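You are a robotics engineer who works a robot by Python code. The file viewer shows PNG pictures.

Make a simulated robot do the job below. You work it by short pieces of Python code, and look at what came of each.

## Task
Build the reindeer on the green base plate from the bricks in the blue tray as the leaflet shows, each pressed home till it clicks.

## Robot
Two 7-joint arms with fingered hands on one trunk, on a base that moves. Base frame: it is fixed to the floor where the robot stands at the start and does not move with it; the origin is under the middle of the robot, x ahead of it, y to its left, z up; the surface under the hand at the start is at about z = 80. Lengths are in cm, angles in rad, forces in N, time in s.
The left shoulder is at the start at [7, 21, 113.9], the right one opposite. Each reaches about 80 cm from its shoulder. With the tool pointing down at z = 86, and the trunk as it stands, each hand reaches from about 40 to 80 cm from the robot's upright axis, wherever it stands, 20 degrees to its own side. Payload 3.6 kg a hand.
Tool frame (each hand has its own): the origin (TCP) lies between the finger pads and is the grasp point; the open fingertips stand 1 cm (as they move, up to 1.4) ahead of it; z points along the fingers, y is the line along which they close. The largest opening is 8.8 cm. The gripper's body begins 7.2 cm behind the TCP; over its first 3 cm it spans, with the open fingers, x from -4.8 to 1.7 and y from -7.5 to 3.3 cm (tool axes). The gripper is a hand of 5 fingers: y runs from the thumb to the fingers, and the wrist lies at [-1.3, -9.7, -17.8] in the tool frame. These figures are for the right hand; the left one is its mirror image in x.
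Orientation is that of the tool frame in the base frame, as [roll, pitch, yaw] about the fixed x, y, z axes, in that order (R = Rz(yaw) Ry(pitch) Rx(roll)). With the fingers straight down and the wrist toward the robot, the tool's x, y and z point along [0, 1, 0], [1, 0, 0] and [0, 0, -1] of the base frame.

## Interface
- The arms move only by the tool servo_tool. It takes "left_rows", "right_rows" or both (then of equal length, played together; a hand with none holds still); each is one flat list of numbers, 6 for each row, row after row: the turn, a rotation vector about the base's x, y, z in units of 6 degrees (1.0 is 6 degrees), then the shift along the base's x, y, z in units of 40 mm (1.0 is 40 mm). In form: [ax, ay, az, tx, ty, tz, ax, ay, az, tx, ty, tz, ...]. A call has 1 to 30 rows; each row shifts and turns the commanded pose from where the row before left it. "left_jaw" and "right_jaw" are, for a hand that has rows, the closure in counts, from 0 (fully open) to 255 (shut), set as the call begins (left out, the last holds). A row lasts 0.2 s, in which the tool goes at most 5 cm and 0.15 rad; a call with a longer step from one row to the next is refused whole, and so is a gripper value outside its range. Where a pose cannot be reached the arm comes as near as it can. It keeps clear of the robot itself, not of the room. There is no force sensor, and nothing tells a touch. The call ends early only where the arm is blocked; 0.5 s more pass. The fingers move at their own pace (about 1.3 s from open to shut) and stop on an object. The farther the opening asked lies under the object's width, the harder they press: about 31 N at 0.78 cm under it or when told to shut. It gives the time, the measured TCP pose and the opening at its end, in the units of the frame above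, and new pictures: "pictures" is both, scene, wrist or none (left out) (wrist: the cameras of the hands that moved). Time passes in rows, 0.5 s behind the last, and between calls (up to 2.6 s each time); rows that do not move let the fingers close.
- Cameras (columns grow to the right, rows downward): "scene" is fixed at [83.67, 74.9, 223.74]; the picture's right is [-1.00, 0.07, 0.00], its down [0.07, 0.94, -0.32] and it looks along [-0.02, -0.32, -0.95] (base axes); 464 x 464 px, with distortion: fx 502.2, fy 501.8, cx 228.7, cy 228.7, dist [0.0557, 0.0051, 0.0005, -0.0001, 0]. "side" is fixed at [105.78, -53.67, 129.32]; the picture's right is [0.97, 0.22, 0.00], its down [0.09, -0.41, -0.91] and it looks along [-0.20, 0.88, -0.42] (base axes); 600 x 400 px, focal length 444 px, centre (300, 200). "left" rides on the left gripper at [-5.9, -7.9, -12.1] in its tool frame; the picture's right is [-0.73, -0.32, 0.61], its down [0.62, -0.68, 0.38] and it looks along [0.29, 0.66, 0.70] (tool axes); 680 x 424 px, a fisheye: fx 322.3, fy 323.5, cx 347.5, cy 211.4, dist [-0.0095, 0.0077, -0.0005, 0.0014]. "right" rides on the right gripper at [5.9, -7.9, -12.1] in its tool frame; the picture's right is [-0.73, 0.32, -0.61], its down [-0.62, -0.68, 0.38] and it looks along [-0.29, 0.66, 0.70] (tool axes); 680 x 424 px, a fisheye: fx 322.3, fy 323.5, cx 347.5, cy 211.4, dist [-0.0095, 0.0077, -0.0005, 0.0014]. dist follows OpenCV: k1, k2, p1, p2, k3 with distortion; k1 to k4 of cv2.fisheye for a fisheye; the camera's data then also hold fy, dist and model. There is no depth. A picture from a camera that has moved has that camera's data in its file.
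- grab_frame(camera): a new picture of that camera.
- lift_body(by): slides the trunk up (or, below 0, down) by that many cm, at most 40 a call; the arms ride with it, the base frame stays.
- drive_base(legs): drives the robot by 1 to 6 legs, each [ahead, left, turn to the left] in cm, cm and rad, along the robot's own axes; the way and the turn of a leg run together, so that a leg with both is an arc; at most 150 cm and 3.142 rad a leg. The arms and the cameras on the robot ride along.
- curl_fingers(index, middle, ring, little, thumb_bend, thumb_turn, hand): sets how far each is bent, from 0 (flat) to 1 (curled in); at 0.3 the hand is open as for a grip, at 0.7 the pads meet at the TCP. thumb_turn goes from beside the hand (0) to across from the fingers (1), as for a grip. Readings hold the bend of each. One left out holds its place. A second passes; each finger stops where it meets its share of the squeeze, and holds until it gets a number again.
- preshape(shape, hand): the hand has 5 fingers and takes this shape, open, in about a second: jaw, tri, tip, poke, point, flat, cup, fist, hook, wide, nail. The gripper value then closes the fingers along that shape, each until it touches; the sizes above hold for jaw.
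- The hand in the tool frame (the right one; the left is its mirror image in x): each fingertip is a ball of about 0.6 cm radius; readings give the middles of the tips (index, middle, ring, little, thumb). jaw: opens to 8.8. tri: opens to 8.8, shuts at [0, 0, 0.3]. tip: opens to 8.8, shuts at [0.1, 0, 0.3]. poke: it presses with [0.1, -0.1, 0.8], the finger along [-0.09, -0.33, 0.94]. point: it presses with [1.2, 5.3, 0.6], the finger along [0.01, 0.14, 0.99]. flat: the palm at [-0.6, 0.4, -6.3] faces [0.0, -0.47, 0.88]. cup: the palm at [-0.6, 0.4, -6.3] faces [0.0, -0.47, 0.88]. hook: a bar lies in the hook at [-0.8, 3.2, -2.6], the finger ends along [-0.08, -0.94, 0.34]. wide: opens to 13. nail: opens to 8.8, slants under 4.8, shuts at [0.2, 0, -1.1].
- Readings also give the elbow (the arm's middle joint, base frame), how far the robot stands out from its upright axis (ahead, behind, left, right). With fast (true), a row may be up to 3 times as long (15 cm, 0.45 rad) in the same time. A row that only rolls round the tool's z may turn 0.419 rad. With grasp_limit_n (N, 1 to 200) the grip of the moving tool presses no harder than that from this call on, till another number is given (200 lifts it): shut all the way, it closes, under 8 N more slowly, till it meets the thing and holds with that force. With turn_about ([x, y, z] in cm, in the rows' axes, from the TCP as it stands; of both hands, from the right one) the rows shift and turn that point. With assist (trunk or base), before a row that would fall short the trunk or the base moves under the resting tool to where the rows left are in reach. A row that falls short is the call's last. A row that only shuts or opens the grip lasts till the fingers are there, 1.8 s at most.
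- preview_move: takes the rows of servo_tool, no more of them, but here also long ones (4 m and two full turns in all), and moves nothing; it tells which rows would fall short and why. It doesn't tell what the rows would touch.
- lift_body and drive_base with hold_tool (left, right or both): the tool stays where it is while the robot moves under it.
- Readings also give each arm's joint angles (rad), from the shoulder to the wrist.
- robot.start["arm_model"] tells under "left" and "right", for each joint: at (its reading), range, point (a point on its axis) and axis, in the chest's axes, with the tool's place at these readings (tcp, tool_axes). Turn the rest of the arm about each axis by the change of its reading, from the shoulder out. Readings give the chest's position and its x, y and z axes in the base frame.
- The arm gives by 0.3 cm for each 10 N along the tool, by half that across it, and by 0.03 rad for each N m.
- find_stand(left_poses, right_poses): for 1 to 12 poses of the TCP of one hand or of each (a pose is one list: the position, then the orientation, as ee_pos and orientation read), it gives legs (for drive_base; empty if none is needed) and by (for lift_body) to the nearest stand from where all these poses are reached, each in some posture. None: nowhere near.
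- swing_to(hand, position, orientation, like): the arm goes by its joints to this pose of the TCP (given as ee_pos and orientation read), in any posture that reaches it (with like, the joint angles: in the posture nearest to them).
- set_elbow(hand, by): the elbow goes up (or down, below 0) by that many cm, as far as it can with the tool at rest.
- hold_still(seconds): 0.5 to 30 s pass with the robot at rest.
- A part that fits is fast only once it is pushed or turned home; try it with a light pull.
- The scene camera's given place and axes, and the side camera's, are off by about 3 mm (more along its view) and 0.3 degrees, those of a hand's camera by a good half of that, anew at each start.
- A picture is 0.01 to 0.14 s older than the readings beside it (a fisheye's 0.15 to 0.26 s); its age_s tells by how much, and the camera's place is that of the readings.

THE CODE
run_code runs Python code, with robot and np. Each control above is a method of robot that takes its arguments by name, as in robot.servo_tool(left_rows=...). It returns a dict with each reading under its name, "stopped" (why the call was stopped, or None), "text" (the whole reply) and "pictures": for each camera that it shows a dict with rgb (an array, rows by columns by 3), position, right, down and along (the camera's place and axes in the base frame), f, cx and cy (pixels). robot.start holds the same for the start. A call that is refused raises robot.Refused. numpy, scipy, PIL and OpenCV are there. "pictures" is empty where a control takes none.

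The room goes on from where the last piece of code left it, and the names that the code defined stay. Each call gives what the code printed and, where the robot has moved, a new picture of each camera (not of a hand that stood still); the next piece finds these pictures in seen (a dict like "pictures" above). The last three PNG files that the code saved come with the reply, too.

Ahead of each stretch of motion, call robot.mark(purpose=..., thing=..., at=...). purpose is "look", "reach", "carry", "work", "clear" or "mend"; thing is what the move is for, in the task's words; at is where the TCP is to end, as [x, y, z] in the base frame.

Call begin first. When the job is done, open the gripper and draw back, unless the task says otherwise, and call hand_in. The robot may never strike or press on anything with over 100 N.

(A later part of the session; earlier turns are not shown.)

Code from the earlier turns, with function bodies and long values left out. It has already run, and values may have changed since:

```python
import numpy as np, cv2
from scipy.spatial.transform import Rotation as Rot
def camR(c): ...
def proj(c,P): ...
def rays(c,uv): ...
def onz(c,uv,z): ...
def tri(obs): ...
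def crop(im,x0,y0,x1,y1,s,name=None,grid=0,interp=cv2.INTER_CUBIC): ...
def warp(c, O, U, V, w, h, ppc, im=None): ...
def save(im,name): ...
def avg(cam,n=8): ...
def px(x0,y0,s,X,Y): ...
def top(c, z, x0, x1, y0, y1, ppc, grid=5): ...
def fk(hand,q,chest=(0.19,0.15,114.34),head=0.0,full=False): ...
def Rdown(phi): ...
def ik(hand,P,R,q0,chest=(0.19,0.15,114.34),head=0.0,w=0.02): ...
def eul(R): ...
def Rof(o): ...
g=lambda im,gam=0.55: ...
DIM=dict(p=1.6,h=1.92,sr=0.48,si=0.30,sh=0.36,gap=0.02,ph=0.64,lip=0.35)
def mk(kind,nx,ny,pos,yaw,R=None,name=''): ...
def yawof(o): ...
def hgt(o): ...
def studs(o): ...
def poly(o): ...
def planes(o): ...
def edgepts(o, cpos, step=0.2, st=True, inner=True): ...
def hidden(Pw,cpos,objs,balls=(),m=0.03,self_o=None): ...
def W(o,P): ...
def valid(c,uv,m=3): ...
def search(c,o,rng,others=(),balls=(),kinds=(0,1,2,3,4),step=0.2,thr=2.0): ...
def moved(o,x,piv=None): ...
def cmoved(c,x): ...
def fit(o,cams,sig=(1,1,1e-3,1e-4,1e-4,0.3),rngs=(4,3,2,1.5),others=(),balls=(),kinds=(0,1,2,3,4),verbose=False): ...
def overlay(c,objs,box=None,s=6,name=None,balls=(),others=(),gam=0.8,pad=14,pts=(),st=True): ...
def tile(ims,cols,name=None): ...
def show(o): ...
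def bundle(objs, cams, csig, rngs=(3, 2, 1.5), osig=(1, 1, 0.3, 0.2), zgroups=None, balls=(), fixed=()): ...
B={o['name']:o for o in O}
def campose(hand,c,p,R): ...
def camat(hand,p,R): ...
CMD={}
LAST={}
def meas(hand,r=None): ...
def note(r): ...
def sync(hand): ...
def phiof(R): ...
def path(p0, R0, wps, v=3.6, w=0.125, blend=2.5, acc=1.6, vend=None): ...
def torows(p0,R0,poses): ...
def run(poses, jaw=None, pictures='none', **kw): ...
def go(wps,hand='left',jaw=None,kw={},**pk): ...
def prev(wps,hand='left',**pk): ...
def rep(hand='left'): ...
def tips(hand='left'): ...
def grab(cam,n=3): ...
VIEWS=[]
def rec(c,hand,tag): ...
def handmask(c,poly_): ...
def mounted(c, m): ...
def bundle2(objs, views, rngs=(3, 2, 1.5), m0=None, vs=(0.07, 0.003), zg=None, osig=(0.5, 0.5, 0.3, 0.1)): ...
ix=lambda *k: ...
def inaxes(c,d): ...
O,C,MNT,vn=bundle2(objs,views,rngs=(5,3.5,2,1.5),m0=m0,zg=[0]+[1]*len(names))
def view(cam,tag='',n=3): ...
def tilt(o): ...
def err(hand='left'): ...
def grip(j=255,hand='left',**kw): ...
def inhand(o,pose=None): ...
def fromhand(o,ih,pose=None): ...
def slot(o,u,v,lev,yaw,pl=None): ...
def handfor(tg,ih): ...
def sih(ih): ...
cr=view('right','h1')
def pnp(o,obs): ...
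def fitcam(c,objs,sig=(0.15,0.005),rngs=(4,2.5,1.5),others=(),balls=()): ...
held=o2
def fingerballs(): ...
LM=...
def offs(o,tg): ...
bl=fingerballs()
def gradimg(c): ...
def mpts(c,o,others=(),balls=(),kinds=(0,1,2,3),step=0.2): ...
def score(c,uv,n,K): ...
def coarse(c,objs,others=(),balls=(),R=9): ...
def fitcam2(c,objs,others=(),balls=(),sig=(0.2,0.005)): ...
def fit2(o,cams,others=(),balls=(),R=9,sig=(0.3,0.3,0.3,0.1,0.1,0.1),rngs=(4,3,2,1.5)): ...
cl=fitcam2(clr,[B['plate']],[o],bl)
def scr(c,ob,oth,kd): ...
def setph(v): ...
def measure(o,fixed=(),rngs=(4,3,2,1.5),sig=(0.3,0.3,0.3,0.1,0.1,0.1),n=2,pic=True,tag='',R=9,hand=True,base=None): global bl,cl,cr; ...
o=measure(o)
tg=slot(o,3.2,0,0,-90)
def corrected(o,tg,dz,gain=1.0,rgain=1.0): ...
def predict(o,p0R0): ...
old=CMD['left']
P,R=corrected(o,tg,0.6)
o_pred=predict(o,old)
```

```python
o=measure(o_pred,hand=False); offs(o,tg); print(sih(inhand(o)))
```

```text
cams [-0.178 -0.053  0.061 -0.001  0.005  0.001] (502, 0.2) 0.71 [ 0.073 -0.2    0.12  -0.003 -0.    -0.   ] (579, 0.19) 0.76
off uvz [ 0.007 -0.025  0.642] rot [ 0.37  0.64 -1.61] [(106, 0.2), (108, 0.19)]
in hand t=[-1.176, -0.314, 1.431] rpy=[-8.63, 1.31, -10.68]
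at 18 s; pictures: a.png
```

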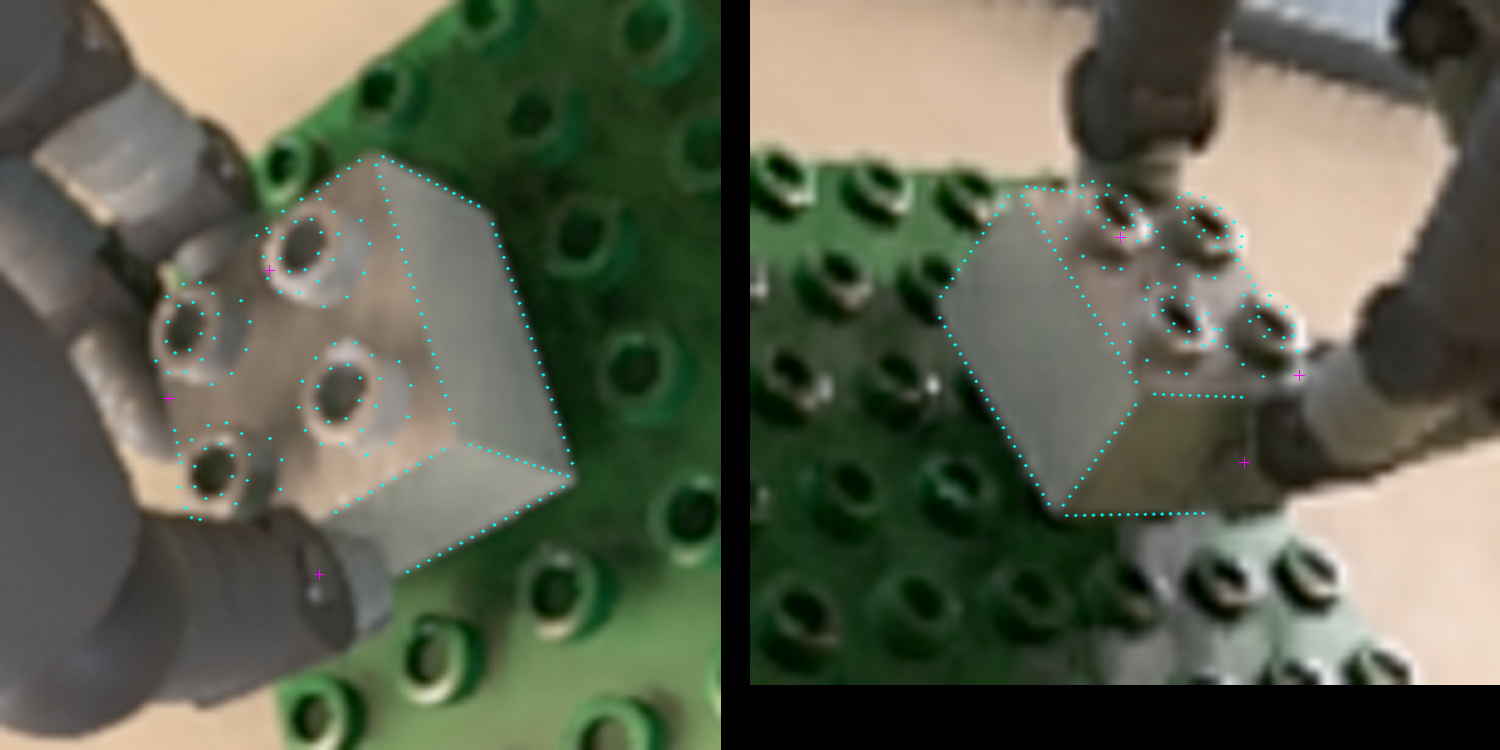

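```python
robot.mark(purpose='work',thing='white 2x2 brick',at=corrected(o,tg,-0.15)[0].tolist())
old=CMD['left']; P,R=corrected(o,tg,0.5); P2,_=corrected(o,tg,-0.15)
r=run({'left':[(P,R)]+path(P,R,[(P2,R)],v=0.25,acc=0.3)}); rep(); print(LAST['left_fingertips'],LAST['left_bend'])
```

```text
t 19.4 left pos [64.14  2.83 82.23] phi -63.1 err [-0.04 -0.08  0.41] [-0.26  0.24 -0.  ] w 1.68 q [1.35, 0.96, -1.73, 1.67, 1.1, -0.57, 0.23] chest [2.44, 6.67, 114.21]
[[-0.66, 1.57, 0.39], [0.77, 0.78, 0.21], [2.1, -0.4, -5.55], [3.11, -0.38, -5.88], [-0.02, -1.76, 0.24]] [0.61, 0.7, 1.0, 1.0, 0.6, 1.0]
at 19 s; pictures: scene, left, side
```

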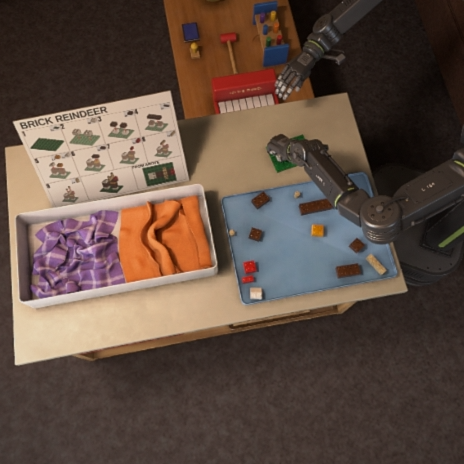

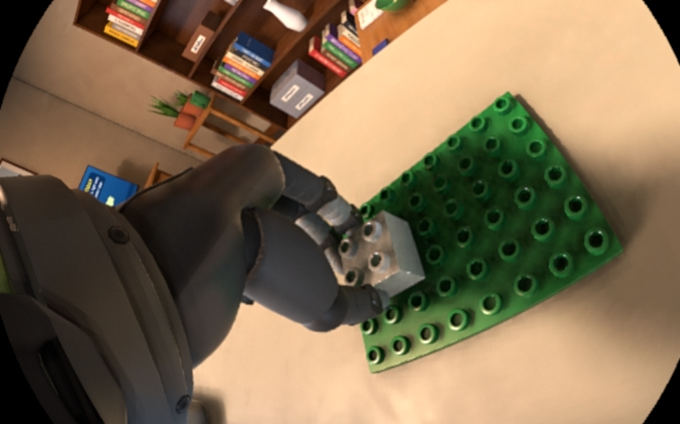

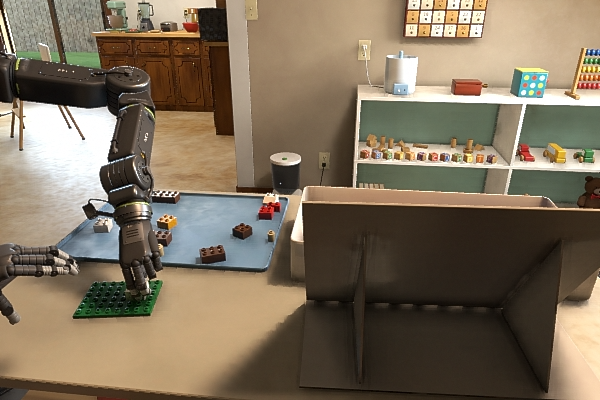

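```python
o=measure(moved(tg,np.array([0,0,0.15,0,0,0])),hand=False); offs(o,tg); print(sih(inhand(o)))
```

```text
cams [-0.276 -0.048 -0.042 -0.001  0.     0.002] (507, 0.22) 0.72 [ 0.006 -0.198  0.134 -0.003 -0.    -0.   ] (574, 0.17) 0.75
off uvz [-0.012 -0.002  0.329] rot [ 0.1   1.85 -0.14] [(104, 0.18), (109, 0.16)]
in hand t=[-1.23, -0.353, 1.355] rpy=[-10.37, 1.33, -10.87]
at 19 s; pictures: a.png
```

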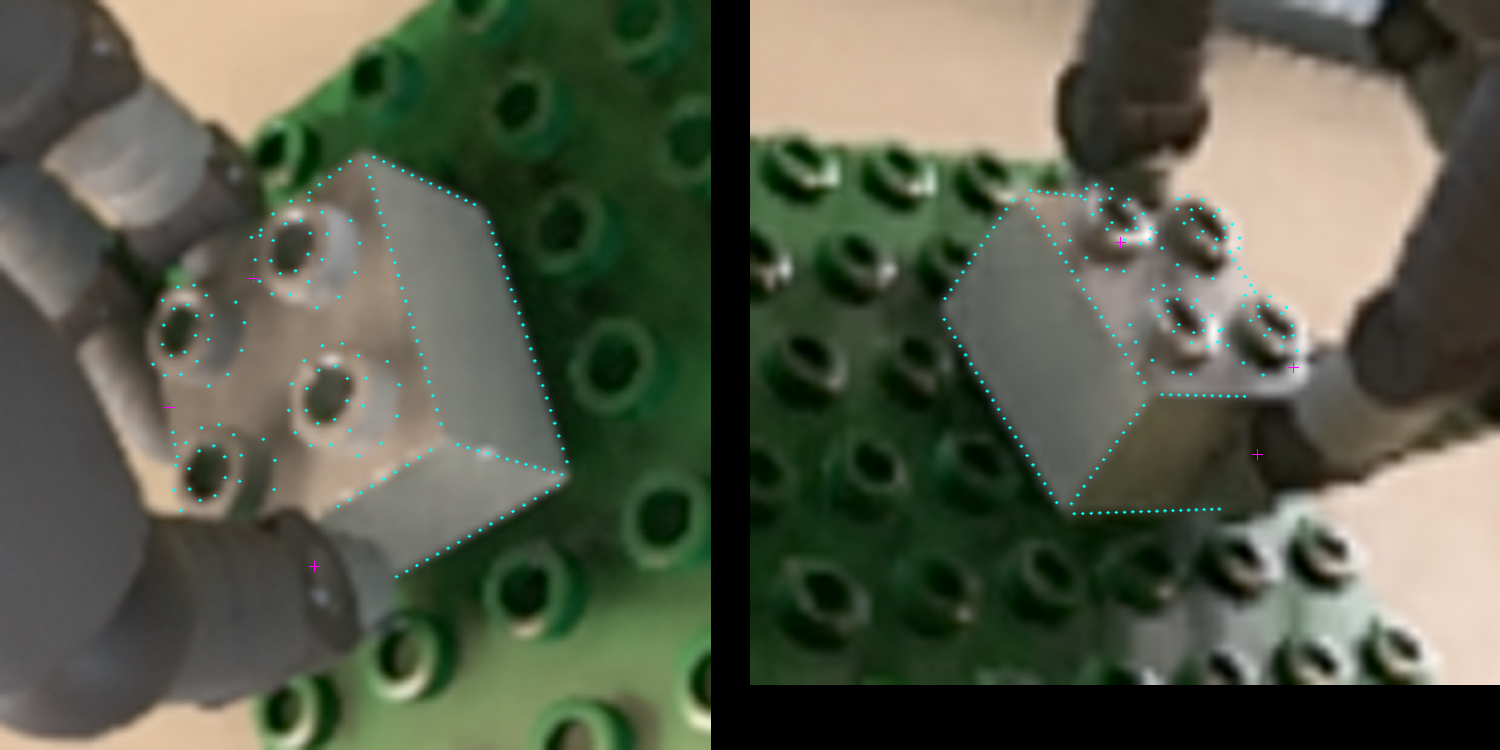

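```python
P,R=CMD['left']; r=go([(P+[0,0,-0.4],R)],v=0.2,acc=0.3); rep(); print(LAST['left_fingertips'],LAST['left_bend'])
```

```text
t 20.0 left pos [64.1   2.9  81.96] phi -63.1 err [-0.08 -0.01  0.54] [-0.26  0.24 -0.  ] w 1.68 q [1.34, 0.96, -1.73, 1.66, 1.1, -0.57, 0.22] chest [2.41, 6.68, 114.21]
[[-0.66, 1.57, 0.39], [0.77, 0.78, 0.21], [2.1, -0.4, -5.55], [3.11, -0.38, -5.88], [-0.02, -1.76, 0.24]] [0.61, 0.7, 1.0, 1.0, 0.6, 1.0]
at 20 s; pictures: scene, side
```

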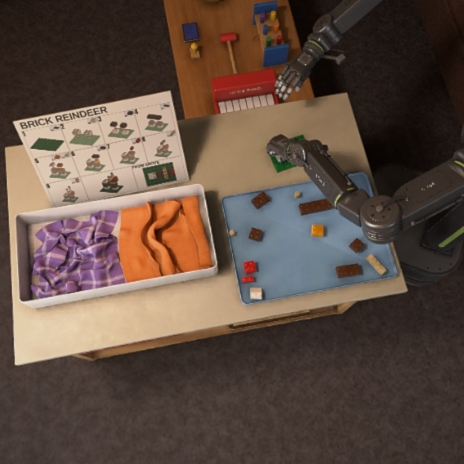

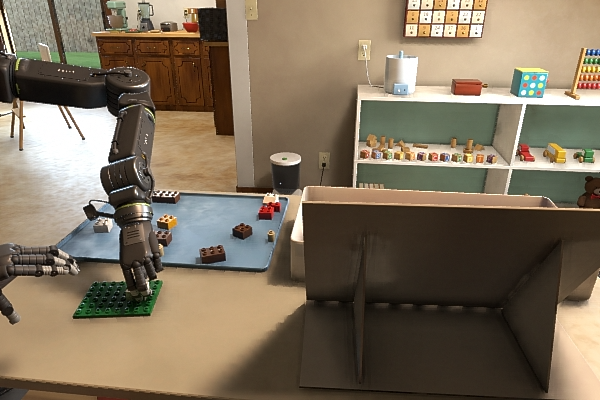

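```python
o=measure(moved(tg,np.array([0,0,0.15,0,0,0])),hand=False); offs(o,tg); print(sih(inhand(o)))
```

```text
cams [-0.506 -0.122  0.225 -0.     0.     0.003] (501, 0.2) 0.58 [ 0.014 -0.206  0.123 -0.003  0.    -0.   ] (573, 0.17) 0.75
off uvz [-0.021 -0.001  0.31 ] rot [0.33 2.99 0.21] [(102, 0.23), (105, 0.16)]
in hand t=[-1.2, -0.264, 1.11] rpy=[-11.5, 1.61, -10.57]
at 20 s; pictures: a.png
```

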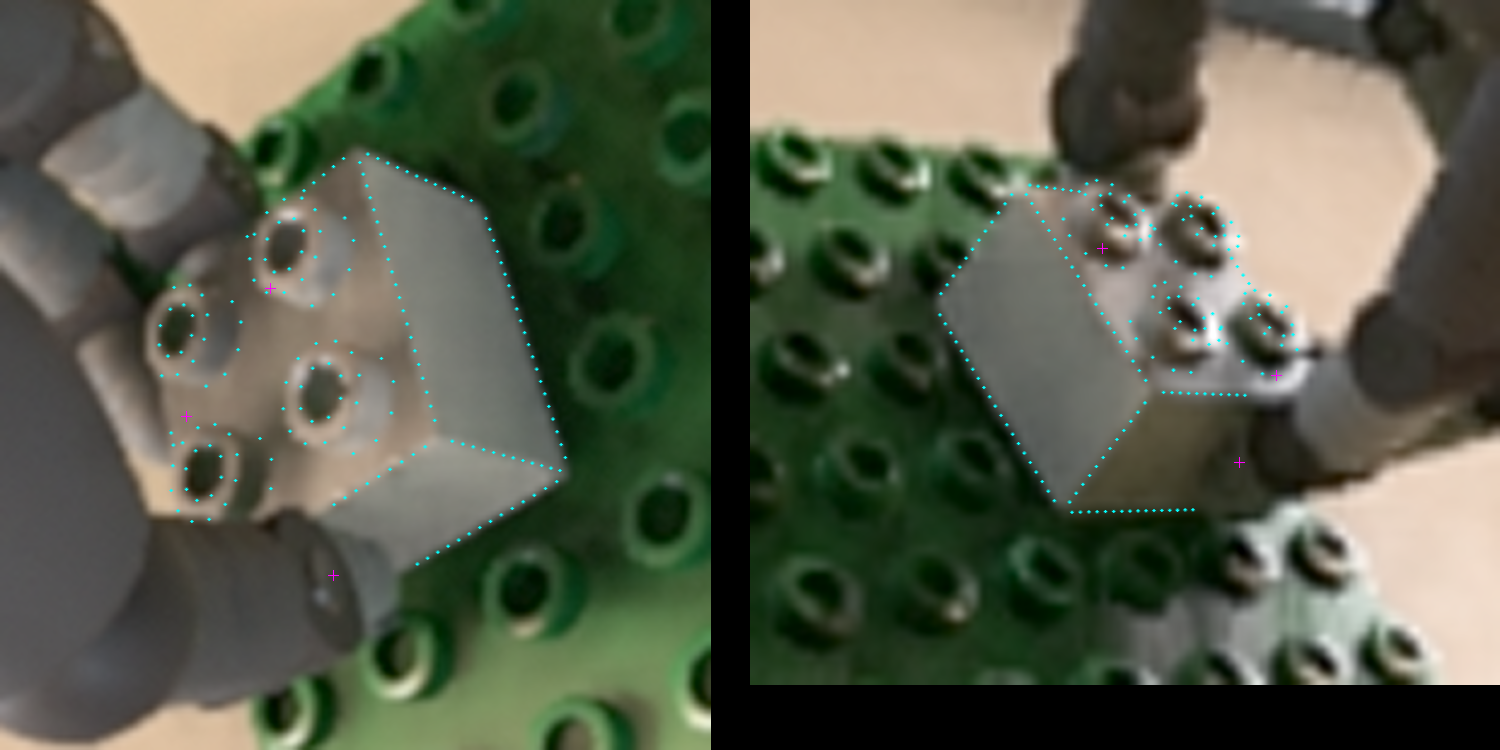

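```python
LV=[v for v in VIEWS if v['hand']=='left']
ts=np.array([campose('left',v['raw'] if 'raw' in v else v,*v['pose'])[0] for v in LV]); print(ts.round(2)); 
Ms=Rot.from_matrix(np.array([campose('left',v['raw'] if 'raw' in v else v,*v['pose'])[1] for v in LV])); print(Ms.mean().as_matrix().round(4))
cL_t=np.array([-5.9,-7.9,-12.05]); cL_R=Ms.mean().as_matrix()
_c=mounted(camat('left',np.zeros(3),np.eye(3)),MNT['left']); CT,CM=np.array(_c['position']),camR(_c)
def truehand(c):
    R=Rot.from_matrix(camR(c).T@CM).as_matrix(); return np.asarray(c['position'])-R@CT,R
def repc(o=None):
    p,R=truehand(cl); cp,cR=CMD['left']
    print('hand by camera - cmd',(p-cp).round(2),np.degrees(Rot.from_matrix(R@cR.T).as_rotvec()).round(2), '' if o is None else sih(inhand(o,(p,R))))
repc(o)
print(robot.grab_frame(camera='left')['text'])
```

```text
[[ -5.79  -8.06 -11.99]
 [ -5.9   -7.89 -11.97]
 [ -5.68  -7.91 -12.11]
 [ -5.72  -7.79 -11.9 ]
 [ -5.72  -7.79 -11.9 ]
 [ -5.89  -7.87 -11.97]
 [ -5.86  -7.85 -11.86]
 [ -5.86  -7.85 -11.86]
 [ -5.86  -7.85 -11.86]
 [ -5.77  -7.91 -12.03]
 [ -5.77  -7.95 -12.02]
 [ -5.49  -7.83 -11.9 ]]
[[-0.726  -0.3227  0.6073]
 [ 0.6233 -0.6818  0.383 ]
 [ 0.2905  0.6565  0.6961]]
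hand by camera - cmd [-0.18 -0.01  0.67] [-0.34  0.27  0.03] in hand t=[-1.128, -0.231, 1.257] rpy=[-11.45, 1.67, -10.61]
taken
at 20 s; pictures: none, as the robot has not moved
```

```python
def J(w): return float(np.clip(255*(1-w/8.72),0,255))
P,R=CMD['left']
robot.mark(purpose='clear',thing='white 2x2 brick',at=(P+[0,0,3.6]).tolist())
r=run({'left':[(P+[0,0,0.6],R)]}); rep()
P,R=CMD['left']
r=run({'left':[(P,R)]*3+path(P,R,[(P+[0,0,2.0],R),(np.r_[tg['t'][:2],tg['t'][2]+1.92+3.0],Rdown(-65))],acc=0.9)},{'left':J(5.4)}); rep(); print(LAST['left_fingertips'],LAST['left_bend'])
```

```text
t 20.8 left pos [64.07  2.76 82.21] phi -63.1 err [-0.11 -0.15  0.19] [-0.04  0.42 -0.02] w 1.65 q [1.35, 0.96, -1.73, 1.67, 1.1, -0.58, 0.23] chest [2.48, 6.66, 114.2]
t 24.1 left pos [63.05  2.54 85.25] phi -65.0 err [-0.06 -0.08 -0.04] [-0.04  0.17  0.04] w 5.53 q [1.4, 0.97, -1.69, 1.64, 1.47, -0.68, -0.02] chest [2.59, 6.76, 114.26]
[[-0.69, 3.32, 0.26], [0.81, 3.28, 0.3], [2.11, -0.54, -4.74], [3.02, -0.67, -5.18], [0.02, -3.4, 0.3]] [0.45, 0.45, 0.95, 0.96, 0.45, 0.99]
at 24 s; pictures: scene, left, side
```

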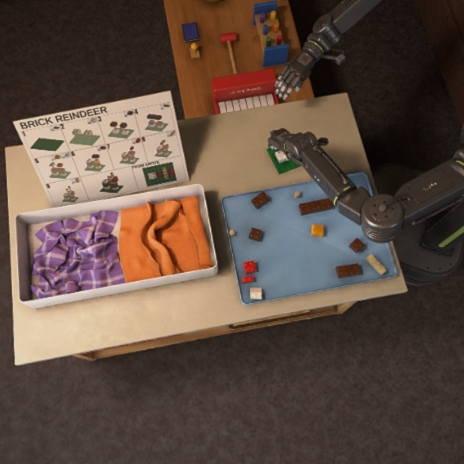

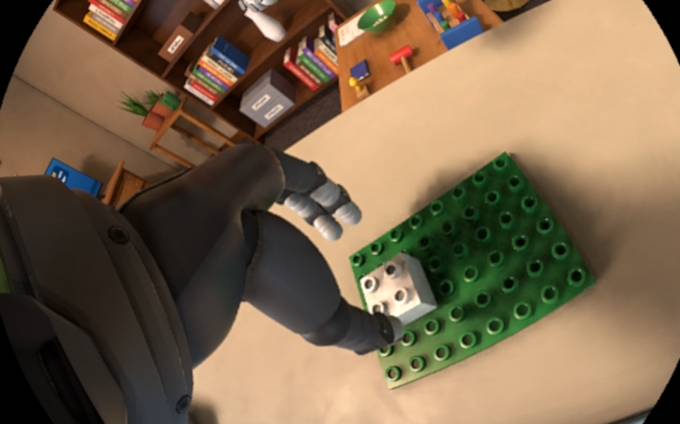

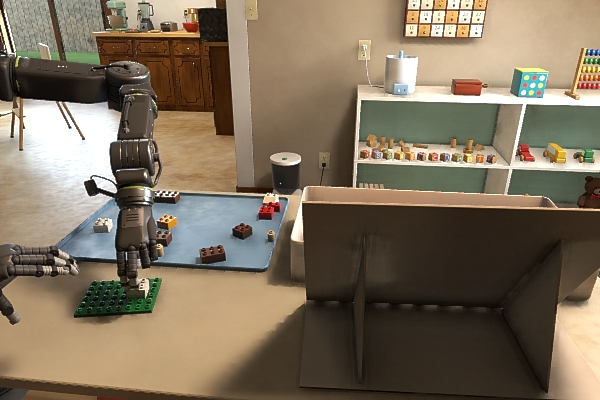

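```python
o=measure(moved(tg,np.array([0,0,0.3,0,0,0])),hand=False); offs(o,tg); repc()
```

```text
cams [ 0.224 -0.313  0.016  0.002 -0.008 -0.034] (539, 0.27) 0.44 [-0.125 -0.293  0.087  0.001  0.007 -0.027] (583, 0.29) 0.48
off uvz [-0.029  0.005  0.258] rot [0.33 4.99 0.15] [(127, 0.23), (132, 0.35)]
hand by camera - cmd [ 0.07 -0.63 -0.03] [-0.07 -0.32 -1.93]
at 24 s; pictures: a.png
```

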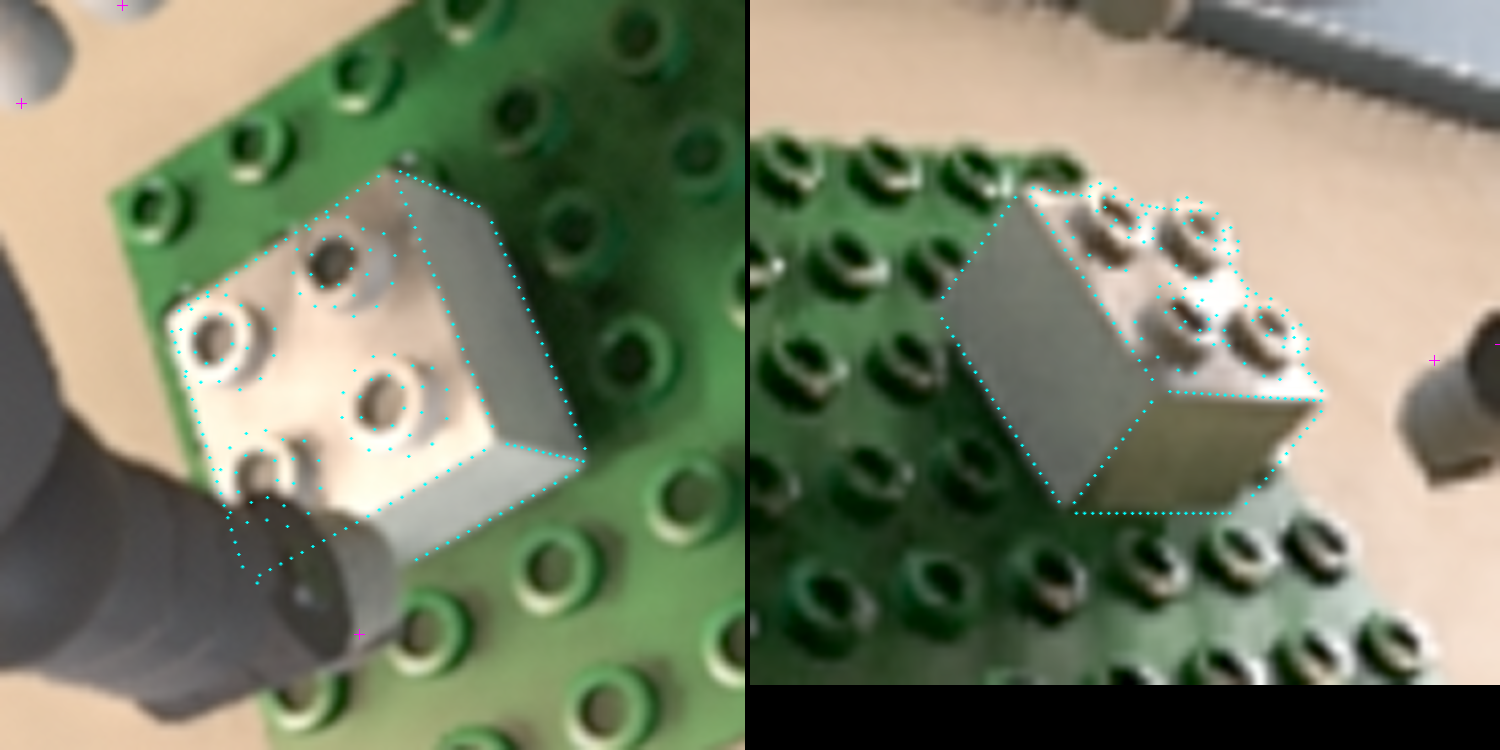

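```python
PLACED={}   # name -> (obj, u, v, level, yaw)
def model(pl=None): return [slot(o_,u,v,l,y,pl) for (o_,u,v,l,y) in PLACED.values()]
RFIX=np.array([0.02,-0.2,0.125,-0.003,0,0]); 
def trackplate(cams,others=(),balls=(),span=(0.9,5)):
    pl=B['plate']; M=[mpts(c,pl,list(others)+model(),balls,(0,2,3),step=0.4) for c in cams]; best=(-9,None)
    g1=np.arange(-span[0],span[0]+1e-6,0.1); A,Bb=[x.ravel() for x in np.meshgrid(g1,g1)]
    for yw in np.arange(-span[1],span[1]+0.1,1.0):
        p=moved(pl,np.array([0,0,0,0,0,np.radians(yw)])); S=0
        for c,(P,uv,n,K) in zip(cams,M):
            if len(P)<20: continue
            Pw=W(p,P); u0=proj(c,Pw); J1=(proj(c,Pw+[0.5,0,0])-proj(c,Pw-[0.5,0,0])); J2=(proj(c,Pw+[0,0.5,0])-proj(c,Pw-[0,0.5,0]))
            S=S+score(c,u0[None]+A[:,None,None]*J1[None]+Bb[:,None,None]*J2[None],n,K)*len(P)
        i=S.argmax()
        if S[i]>best[0]: best=(S[i],moved(p,np.array([A[i],Bb[i],0,0,0,0])))
    pl=best[1]; pl=fit(pl,cams,sig=(0.3,0.3,1e-3,1e-4,1e-4,0.05),rngs=(2.5,1.5),others=list(others)+model(pl),balls=balls)
    return pl
def measure(mk_,rngs=(4,3,2,1.5),sig=(0.3,0.3,0.3,0.1,0.1,0.1),n=2,pic=True,tag='',R=9,span=(0.9,5),usemodel=True,lmask=None):
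    # mk_: function of nothing giving the first guess of the brick (called after the plate is tracked)
    global cl,cr,bl
    cl=view('left',tag,n); cr=cmoved(view('right',tag,n),RFIX); bl=fingerballs(); cl['mask']=LM if lmask is None else lmask
    old=B['plate']; o=mk_(); B['plate']=trackplate([cr],[o],bl,span); o=mk_()
    print('plate',B['plate']['t'].round(2),round(yawof(B['plate']),2),'moved',(B['plate']['t']-old['t']).round(2)[:2],round(yawof(B['plate'])-yawof(old),2))
    al=[B['plate']]+model(); base=al if usemodel else al[:1]; oth=[o]+al[len(base):]
    cl=fitcam2(cl,base,oth,bl); cr=fitcam2(cr,base,oth,bl)
    print('cams',cl['dx'].round(3),cl['res'],cl['score'],cr['dx'].round(3),cr['res'],cr['score'])
    o=fit2(o,[cl,cr],al,bl,R,sig,rngs)
    if pic:
        tp=truetips()[[0,1,4]]
        a=overlay(cl,[o],s=-750,pts=tp,others=al,balls=bl,pad=30,gam=0.7); b=overlay(cr,[o],s=-750,pts=tp,others=al,balls=bl,pad=22,gam=0.7); tile([a,b],2,'a.png')
    return o
def truetips():
    p,R=truehand(cl); return np.array(LAST['left_fingertips'])@R.T+p
robot.mark(purpose='work',thing='white 2x2 brick',at=(tg['t']+[0,0,2.7]).tolist())
r=note(robot.preshape(shape='poke',hand='left')); rep(); print(LAST['left_fingertips'],LAST['left_bend'])
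```

```text
t 25.7 left pos [63.08  2.55 85.27] phi -65.0 err [-0.03 -0.07 -0.02] [0.01 0.07 0.04] w 0.0 q [1.4, 0.97, -1.69, 1.64, 1.47, -0.68, -0.02] chest [2.59, 6.76, 114.26]
[[-0.16, 0.49, 0.36], [0.76, -0.23, -3.68], [2.12, -0.64, -4.22], [3.31, -0.78, -4.78], [-0.9, 0.11, -3.28]] [0.67, 0.91, 0.92, 0.93, 1.0, 0.95]
at 26 s; pictures: scene, left, side
```

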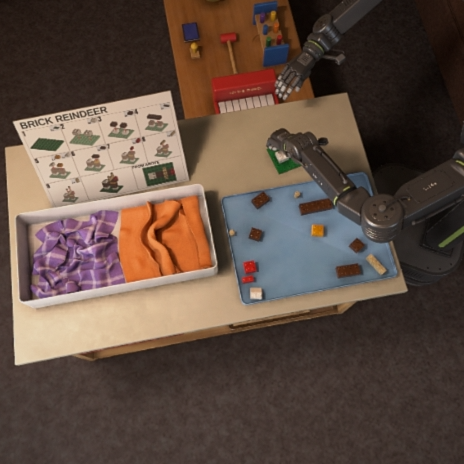

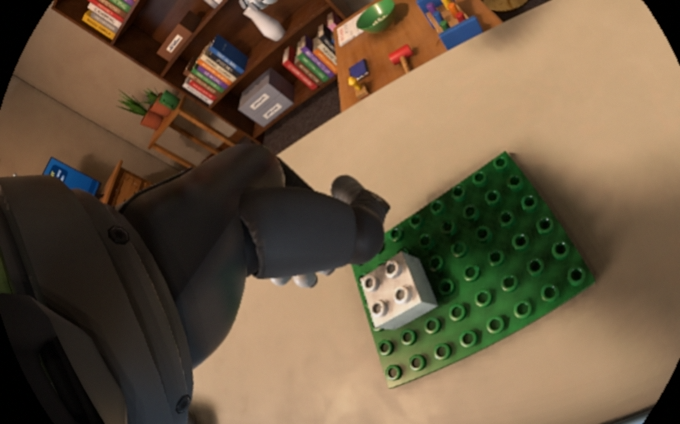

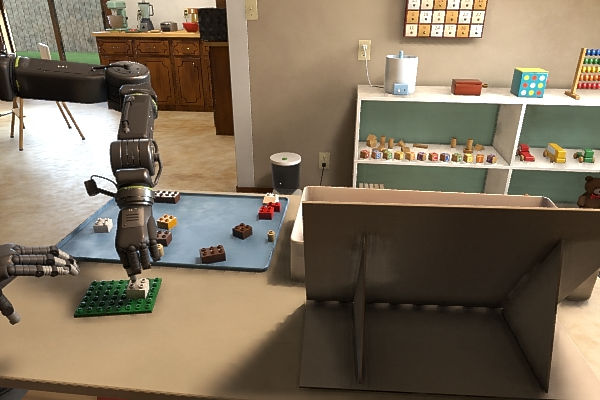

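```python
S=lambda dz=0:moved(slot(held,3.2,0,0,-90),np.array([0,0,dz,0,0,0]))
o=measure(lambda:S(0.28)); tg=S(); offs(o,tg); repc(); print(((truetips()-tg['t'])@B['plate']['R']).round(2))
overlay(cr,[B['plate'],o],box=(70,90,300,300),s=5,name='b.png',pts=truetips(),balls=bl)
```

```text
plate [59.77  2.19 79.73] 18.96 moved [-0.27  0.48] 2.46
cams [-0.152  0.024  0.073  0.001 -0.002  0.004] (564, 0.23) 0.7 [-0.012  0.015  0.046 -0.002 -0.    -0.   ] (585, 0.18) 0.76
off uvz [-0.029 -0.014  0.261] rot [ 0.18  5.32 -0.07] [(146, 0.16), (134, 0.21)]
hand by camera - cmd [-0.18  0.02 -0.02] [-0.09  0.04  0.22] 
[[-0.17 -1.1   4.54]
 [ 0.68 -0.28  8.58]
 [ 1.98  0.27  9.12]
 [ 3.15  0.54  9.68]
 [-0.94 -0.8   8.18]]
at 26 s; pictures: a.png, b.png
```

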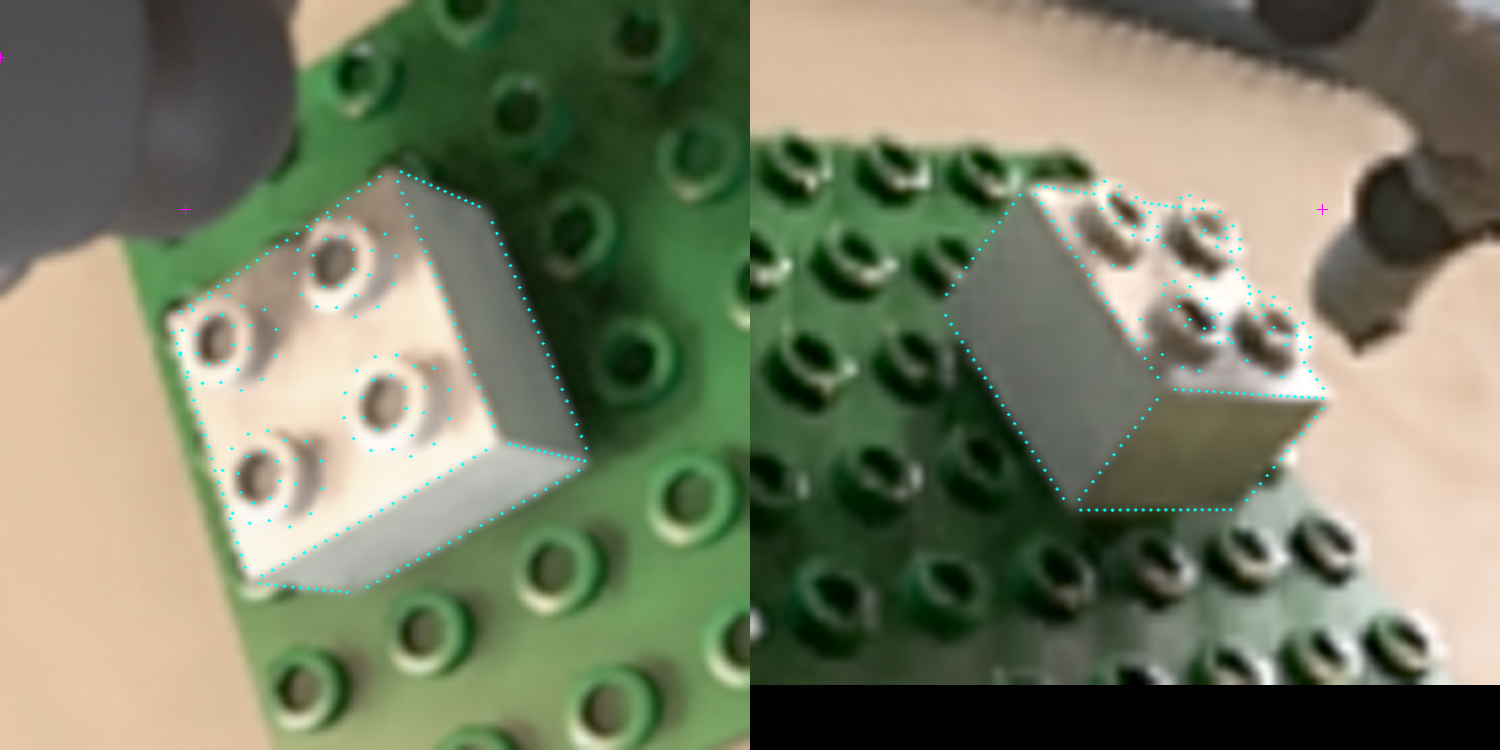

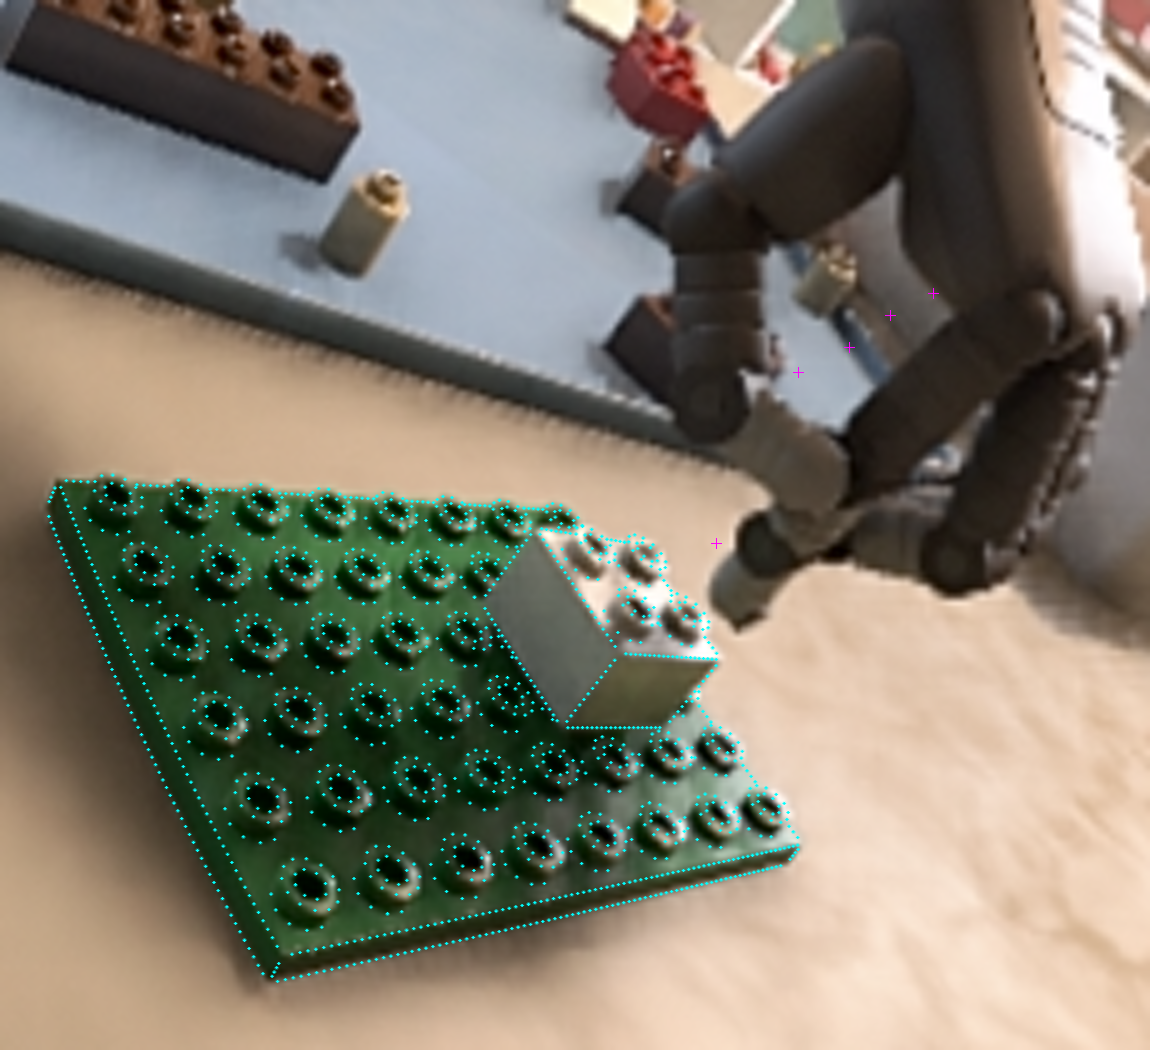

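```python
print(robot.preview_move(left_rows=[0,0,0,0,0,0])['text']); print(tips().round(1))
r=note(robot.hold_still(seconds=0.5)); rep(); print(LAST['left_fingertips'],LAST['left_bend'])
c2=cmoved(view('right'),RFIX)
overlay(c2,[B['plate'],o],box=(160,110,300,250),s=7,name='b.png',pts=truetips(),balls=bl)
```

```text
every row is in reach
left fingertips at the last pose, as now bent (base frame): [[63.2, 2.1, 84.9], [63.6, 3.2, 89.0], [64.7, 4.1, 89.5], [65.7, 4.7, 90.1], [62.3, 2.2, 88.6]]
[[63.1  2.  84.9]
 [63.7  3.1 88.9]
 [64.7  4.  89.5]
 [65.8  4.7 90. ]
 [62.3  2.1 88.6]]
t 26.2 left pos [63.08  2.54 85.26] phi -65.0 err [-0.03 -0.08 -0.03] [0.01 0.07 0.04] w 0.0 q [1.4, 0.97, -1.69, 1.64, 1.47, -0.68, -0.02] chest [2.59, 6.76, 114.26]
[[-0.2, 0.11, 0.29], [0.68, -0.34, -4.0], [2.11, -0.59, -4.61], [3.08, -0.63, -5.19], [-0.52, -0.13, -3.3]] [0.7, 0.93, 0.95, 0.96, 1.0, 1.0]
at 26 s; pictures: scene, side, b.png
```

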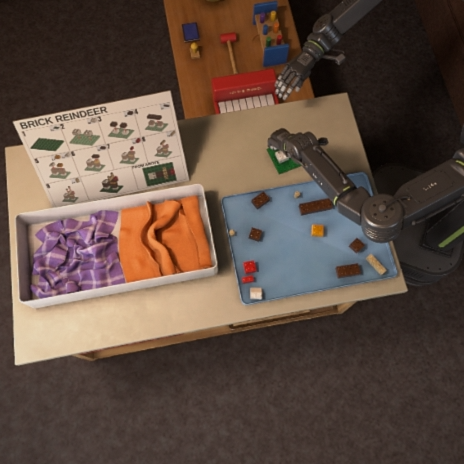

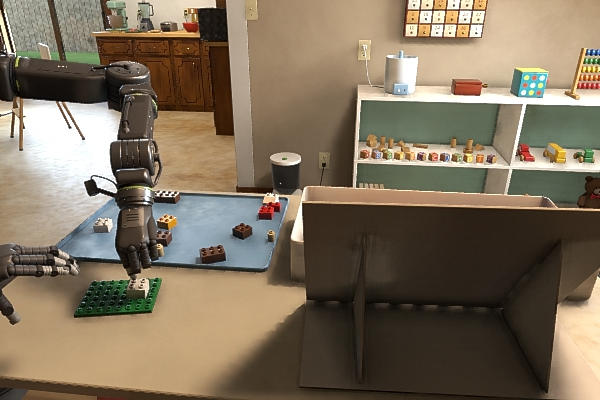

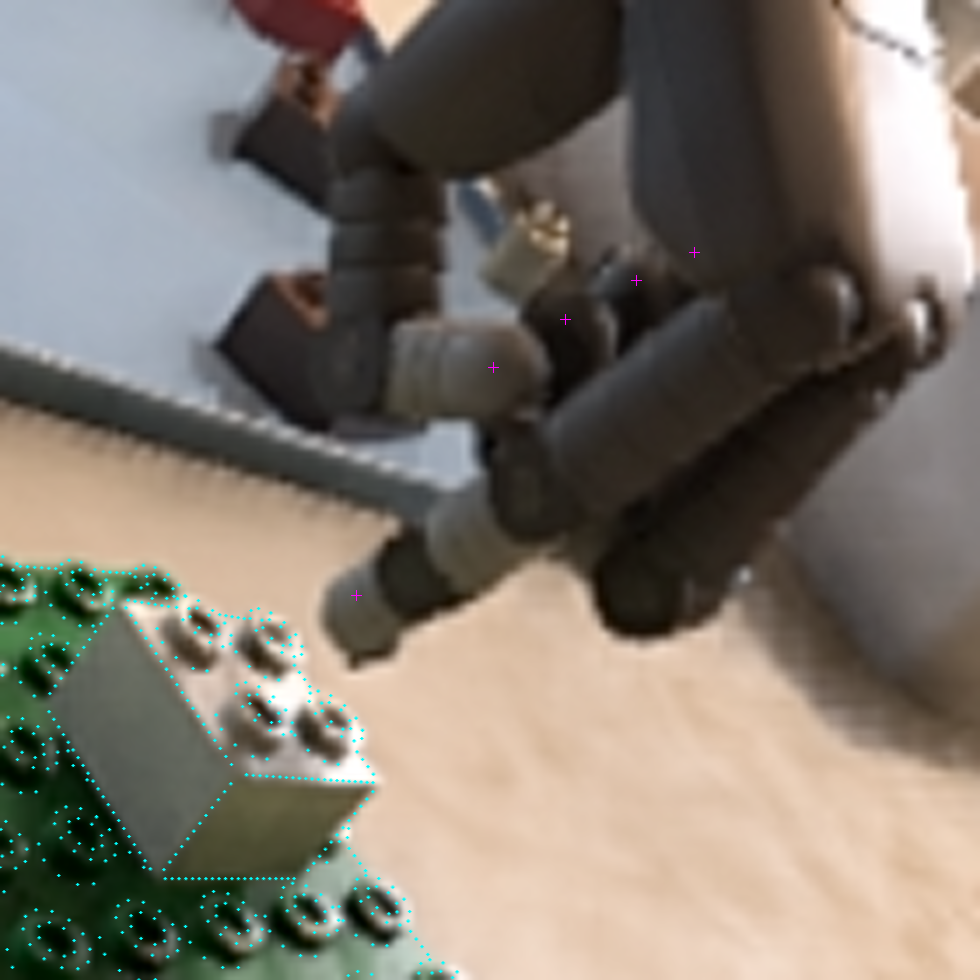

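```python
def tipto(i,target):
    # commanded TCP that puts fingertip i at target, by the camera's idea of where the hand is
    return CMD['left'][0]+(np.asarray(target)-truetips()[i])
ctr=W(o,np.array([0,0,1.92])); zs=tg['t'][2]+1.92+0.6
Pc=tipto(0,np.r_[ctr[:2],zs]); P,R=CMD['left']; print(Pc)
robot.mark(purpose='work',thing='white 2x2 brick',at=Pc.tolist())
ps=path(P,R,[(Pc+[0,0,0.9],R)],acc=0.8); ps+=path(ps[-1][0],R,[(Pc+[0,0,-0.6],R)],v=0.35,acc=0.5); ps+=[ps[-1]]
r=run({'left':ps}); rep(); print(LAST['left_fingertips'],LAST['left_bend'])
POKEM=handmask(dict(rgb=cl['rgb']),[(0,170),(115,195),(230,138),(285,150),(345,175),(392,200),(392,260),(340,290),(250,295),(215,360),(195,424),(0,424)])['mask']
o=measure(lambda:S(0.1),lmask=POKEM); tg=S(); offs(o,tg); repc(); print(((truetips()-tg['t'])@B['plate']['R']).round(2)[0])
```

```text
[63.25550862  3.41783979 83.19667052]
t 28.6 left pos [63.16  3.36 83.34] phi -64.8 err [-0.1  -0.06  0.74] [-0.39 -0.06  0.15] w 0.0 q [1.36, 0.97, -1.69, 1.61, 1.47, -0.63, -0.06] chest [2.35, 6.47, 114.18]
[[-0.13, -0.12, 0.22], [0.68, -0.34, -4.0], [2.11, -0.59, -4.61], [3.08, -0.63, -5.19], [-0.52, -0.3, -3.39]] [0.71, 0.93, 0.95, 0.96, 1.0, 1.0]
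plate [59.84  2.14 79.73] 18.93 moved [ 0.07 -0.05] -0.03
cams [-0.182  0.004  0.137 -0.001  0.001  0.002] (508, 0.2) 0.7 [-0.018 -0.01   0.054 -0.001  0.    -0.   ] (584, 0.2) 0.78
off uvz [-0.019  0.003  0.029] rot [-0.24  0.31 -0.07] [(103, 0.15), (110, 0.2)]
hand by camera - cmd [-0.11 -0.16  0.77] [-0.46 -0.16  0.27] 
[0.15 0.09 2.78]
at 29 s; pictures: scene, left, side, a.png
```

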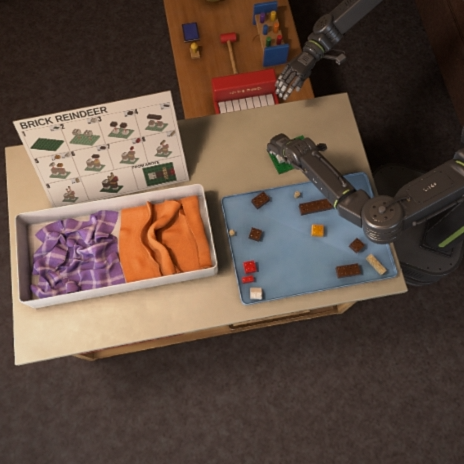

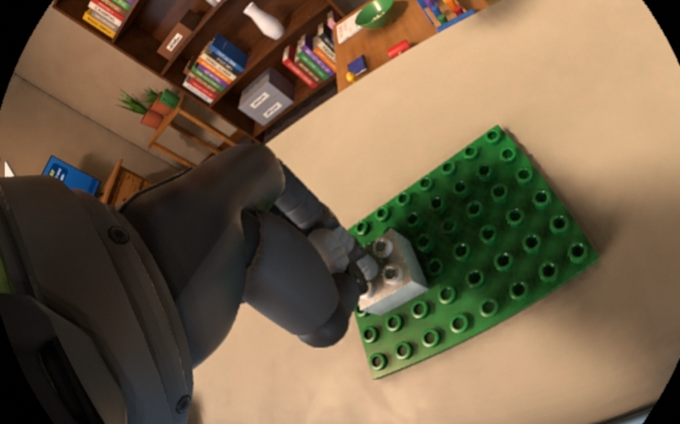

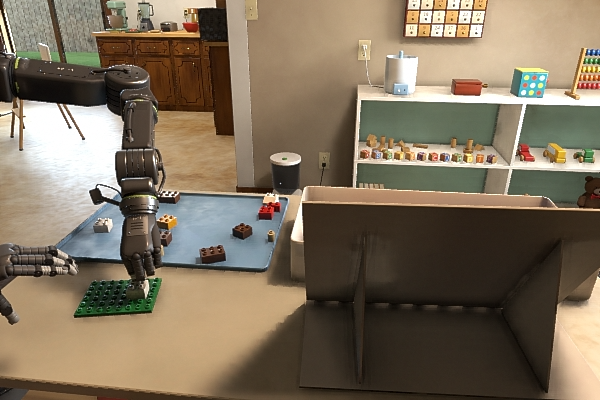

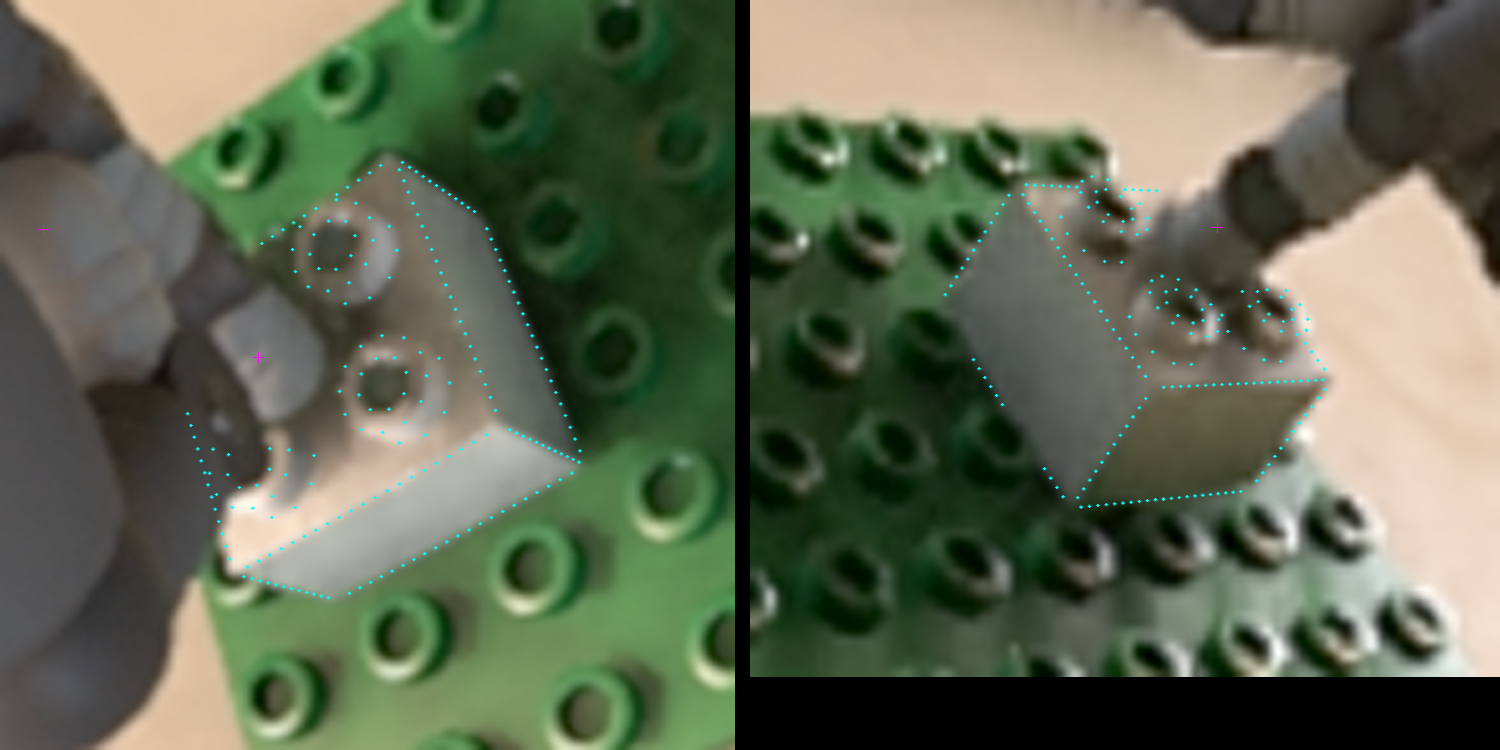

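```python
P,R=CMD['left']; r=run({'left':[(P+[0,0,-0.28],R)]*2}); rep(); print(LAST['left_fingertips'][0])
o=measure(lambda:S(0.0),lmask=POKEM,span=(0.3,1)); tg=S(); offs(o,tg); repc(); print(((truetips()-tg['t'])@B['plate']['R']).round(2)[0])
```

```text
t 29.7 left pos [63.16  3.37 83.3 ] phi -64.8 err [-0.1  -0.05  0.98] [-0.53 -0.31  0.15] w 0.0 q [1.35, 0.97, -1.68, 1.6, 1.48, -0.63, -0.06] chest [2.27, 6.65, 114.25]
[-0.18, -0.12, 0.18]
plate [59.84  2.13 79.73] 18.94 moved [-0.01 -0.  ] 0.0
cams [-0.308  0.058  0.067 -0.001 -0.001  0.003] (505, 0.21) 0.7 [-0.029 -0.016  0.056 -0.001 -0.    -0.   ] (587, 0.19) 0.78
off uvz [-0.015 -0.002  0.017] rot [-0.4   0.31 -0.17] [(105, 0.15), (110, 0.21)]
hand by camera - cmd [-0.11 -0.23  1.04] [-0.61 -0.22  0.24] 
[0.08 0.02 2.81]
at 30 s; pictures: scene, side, a.png
```

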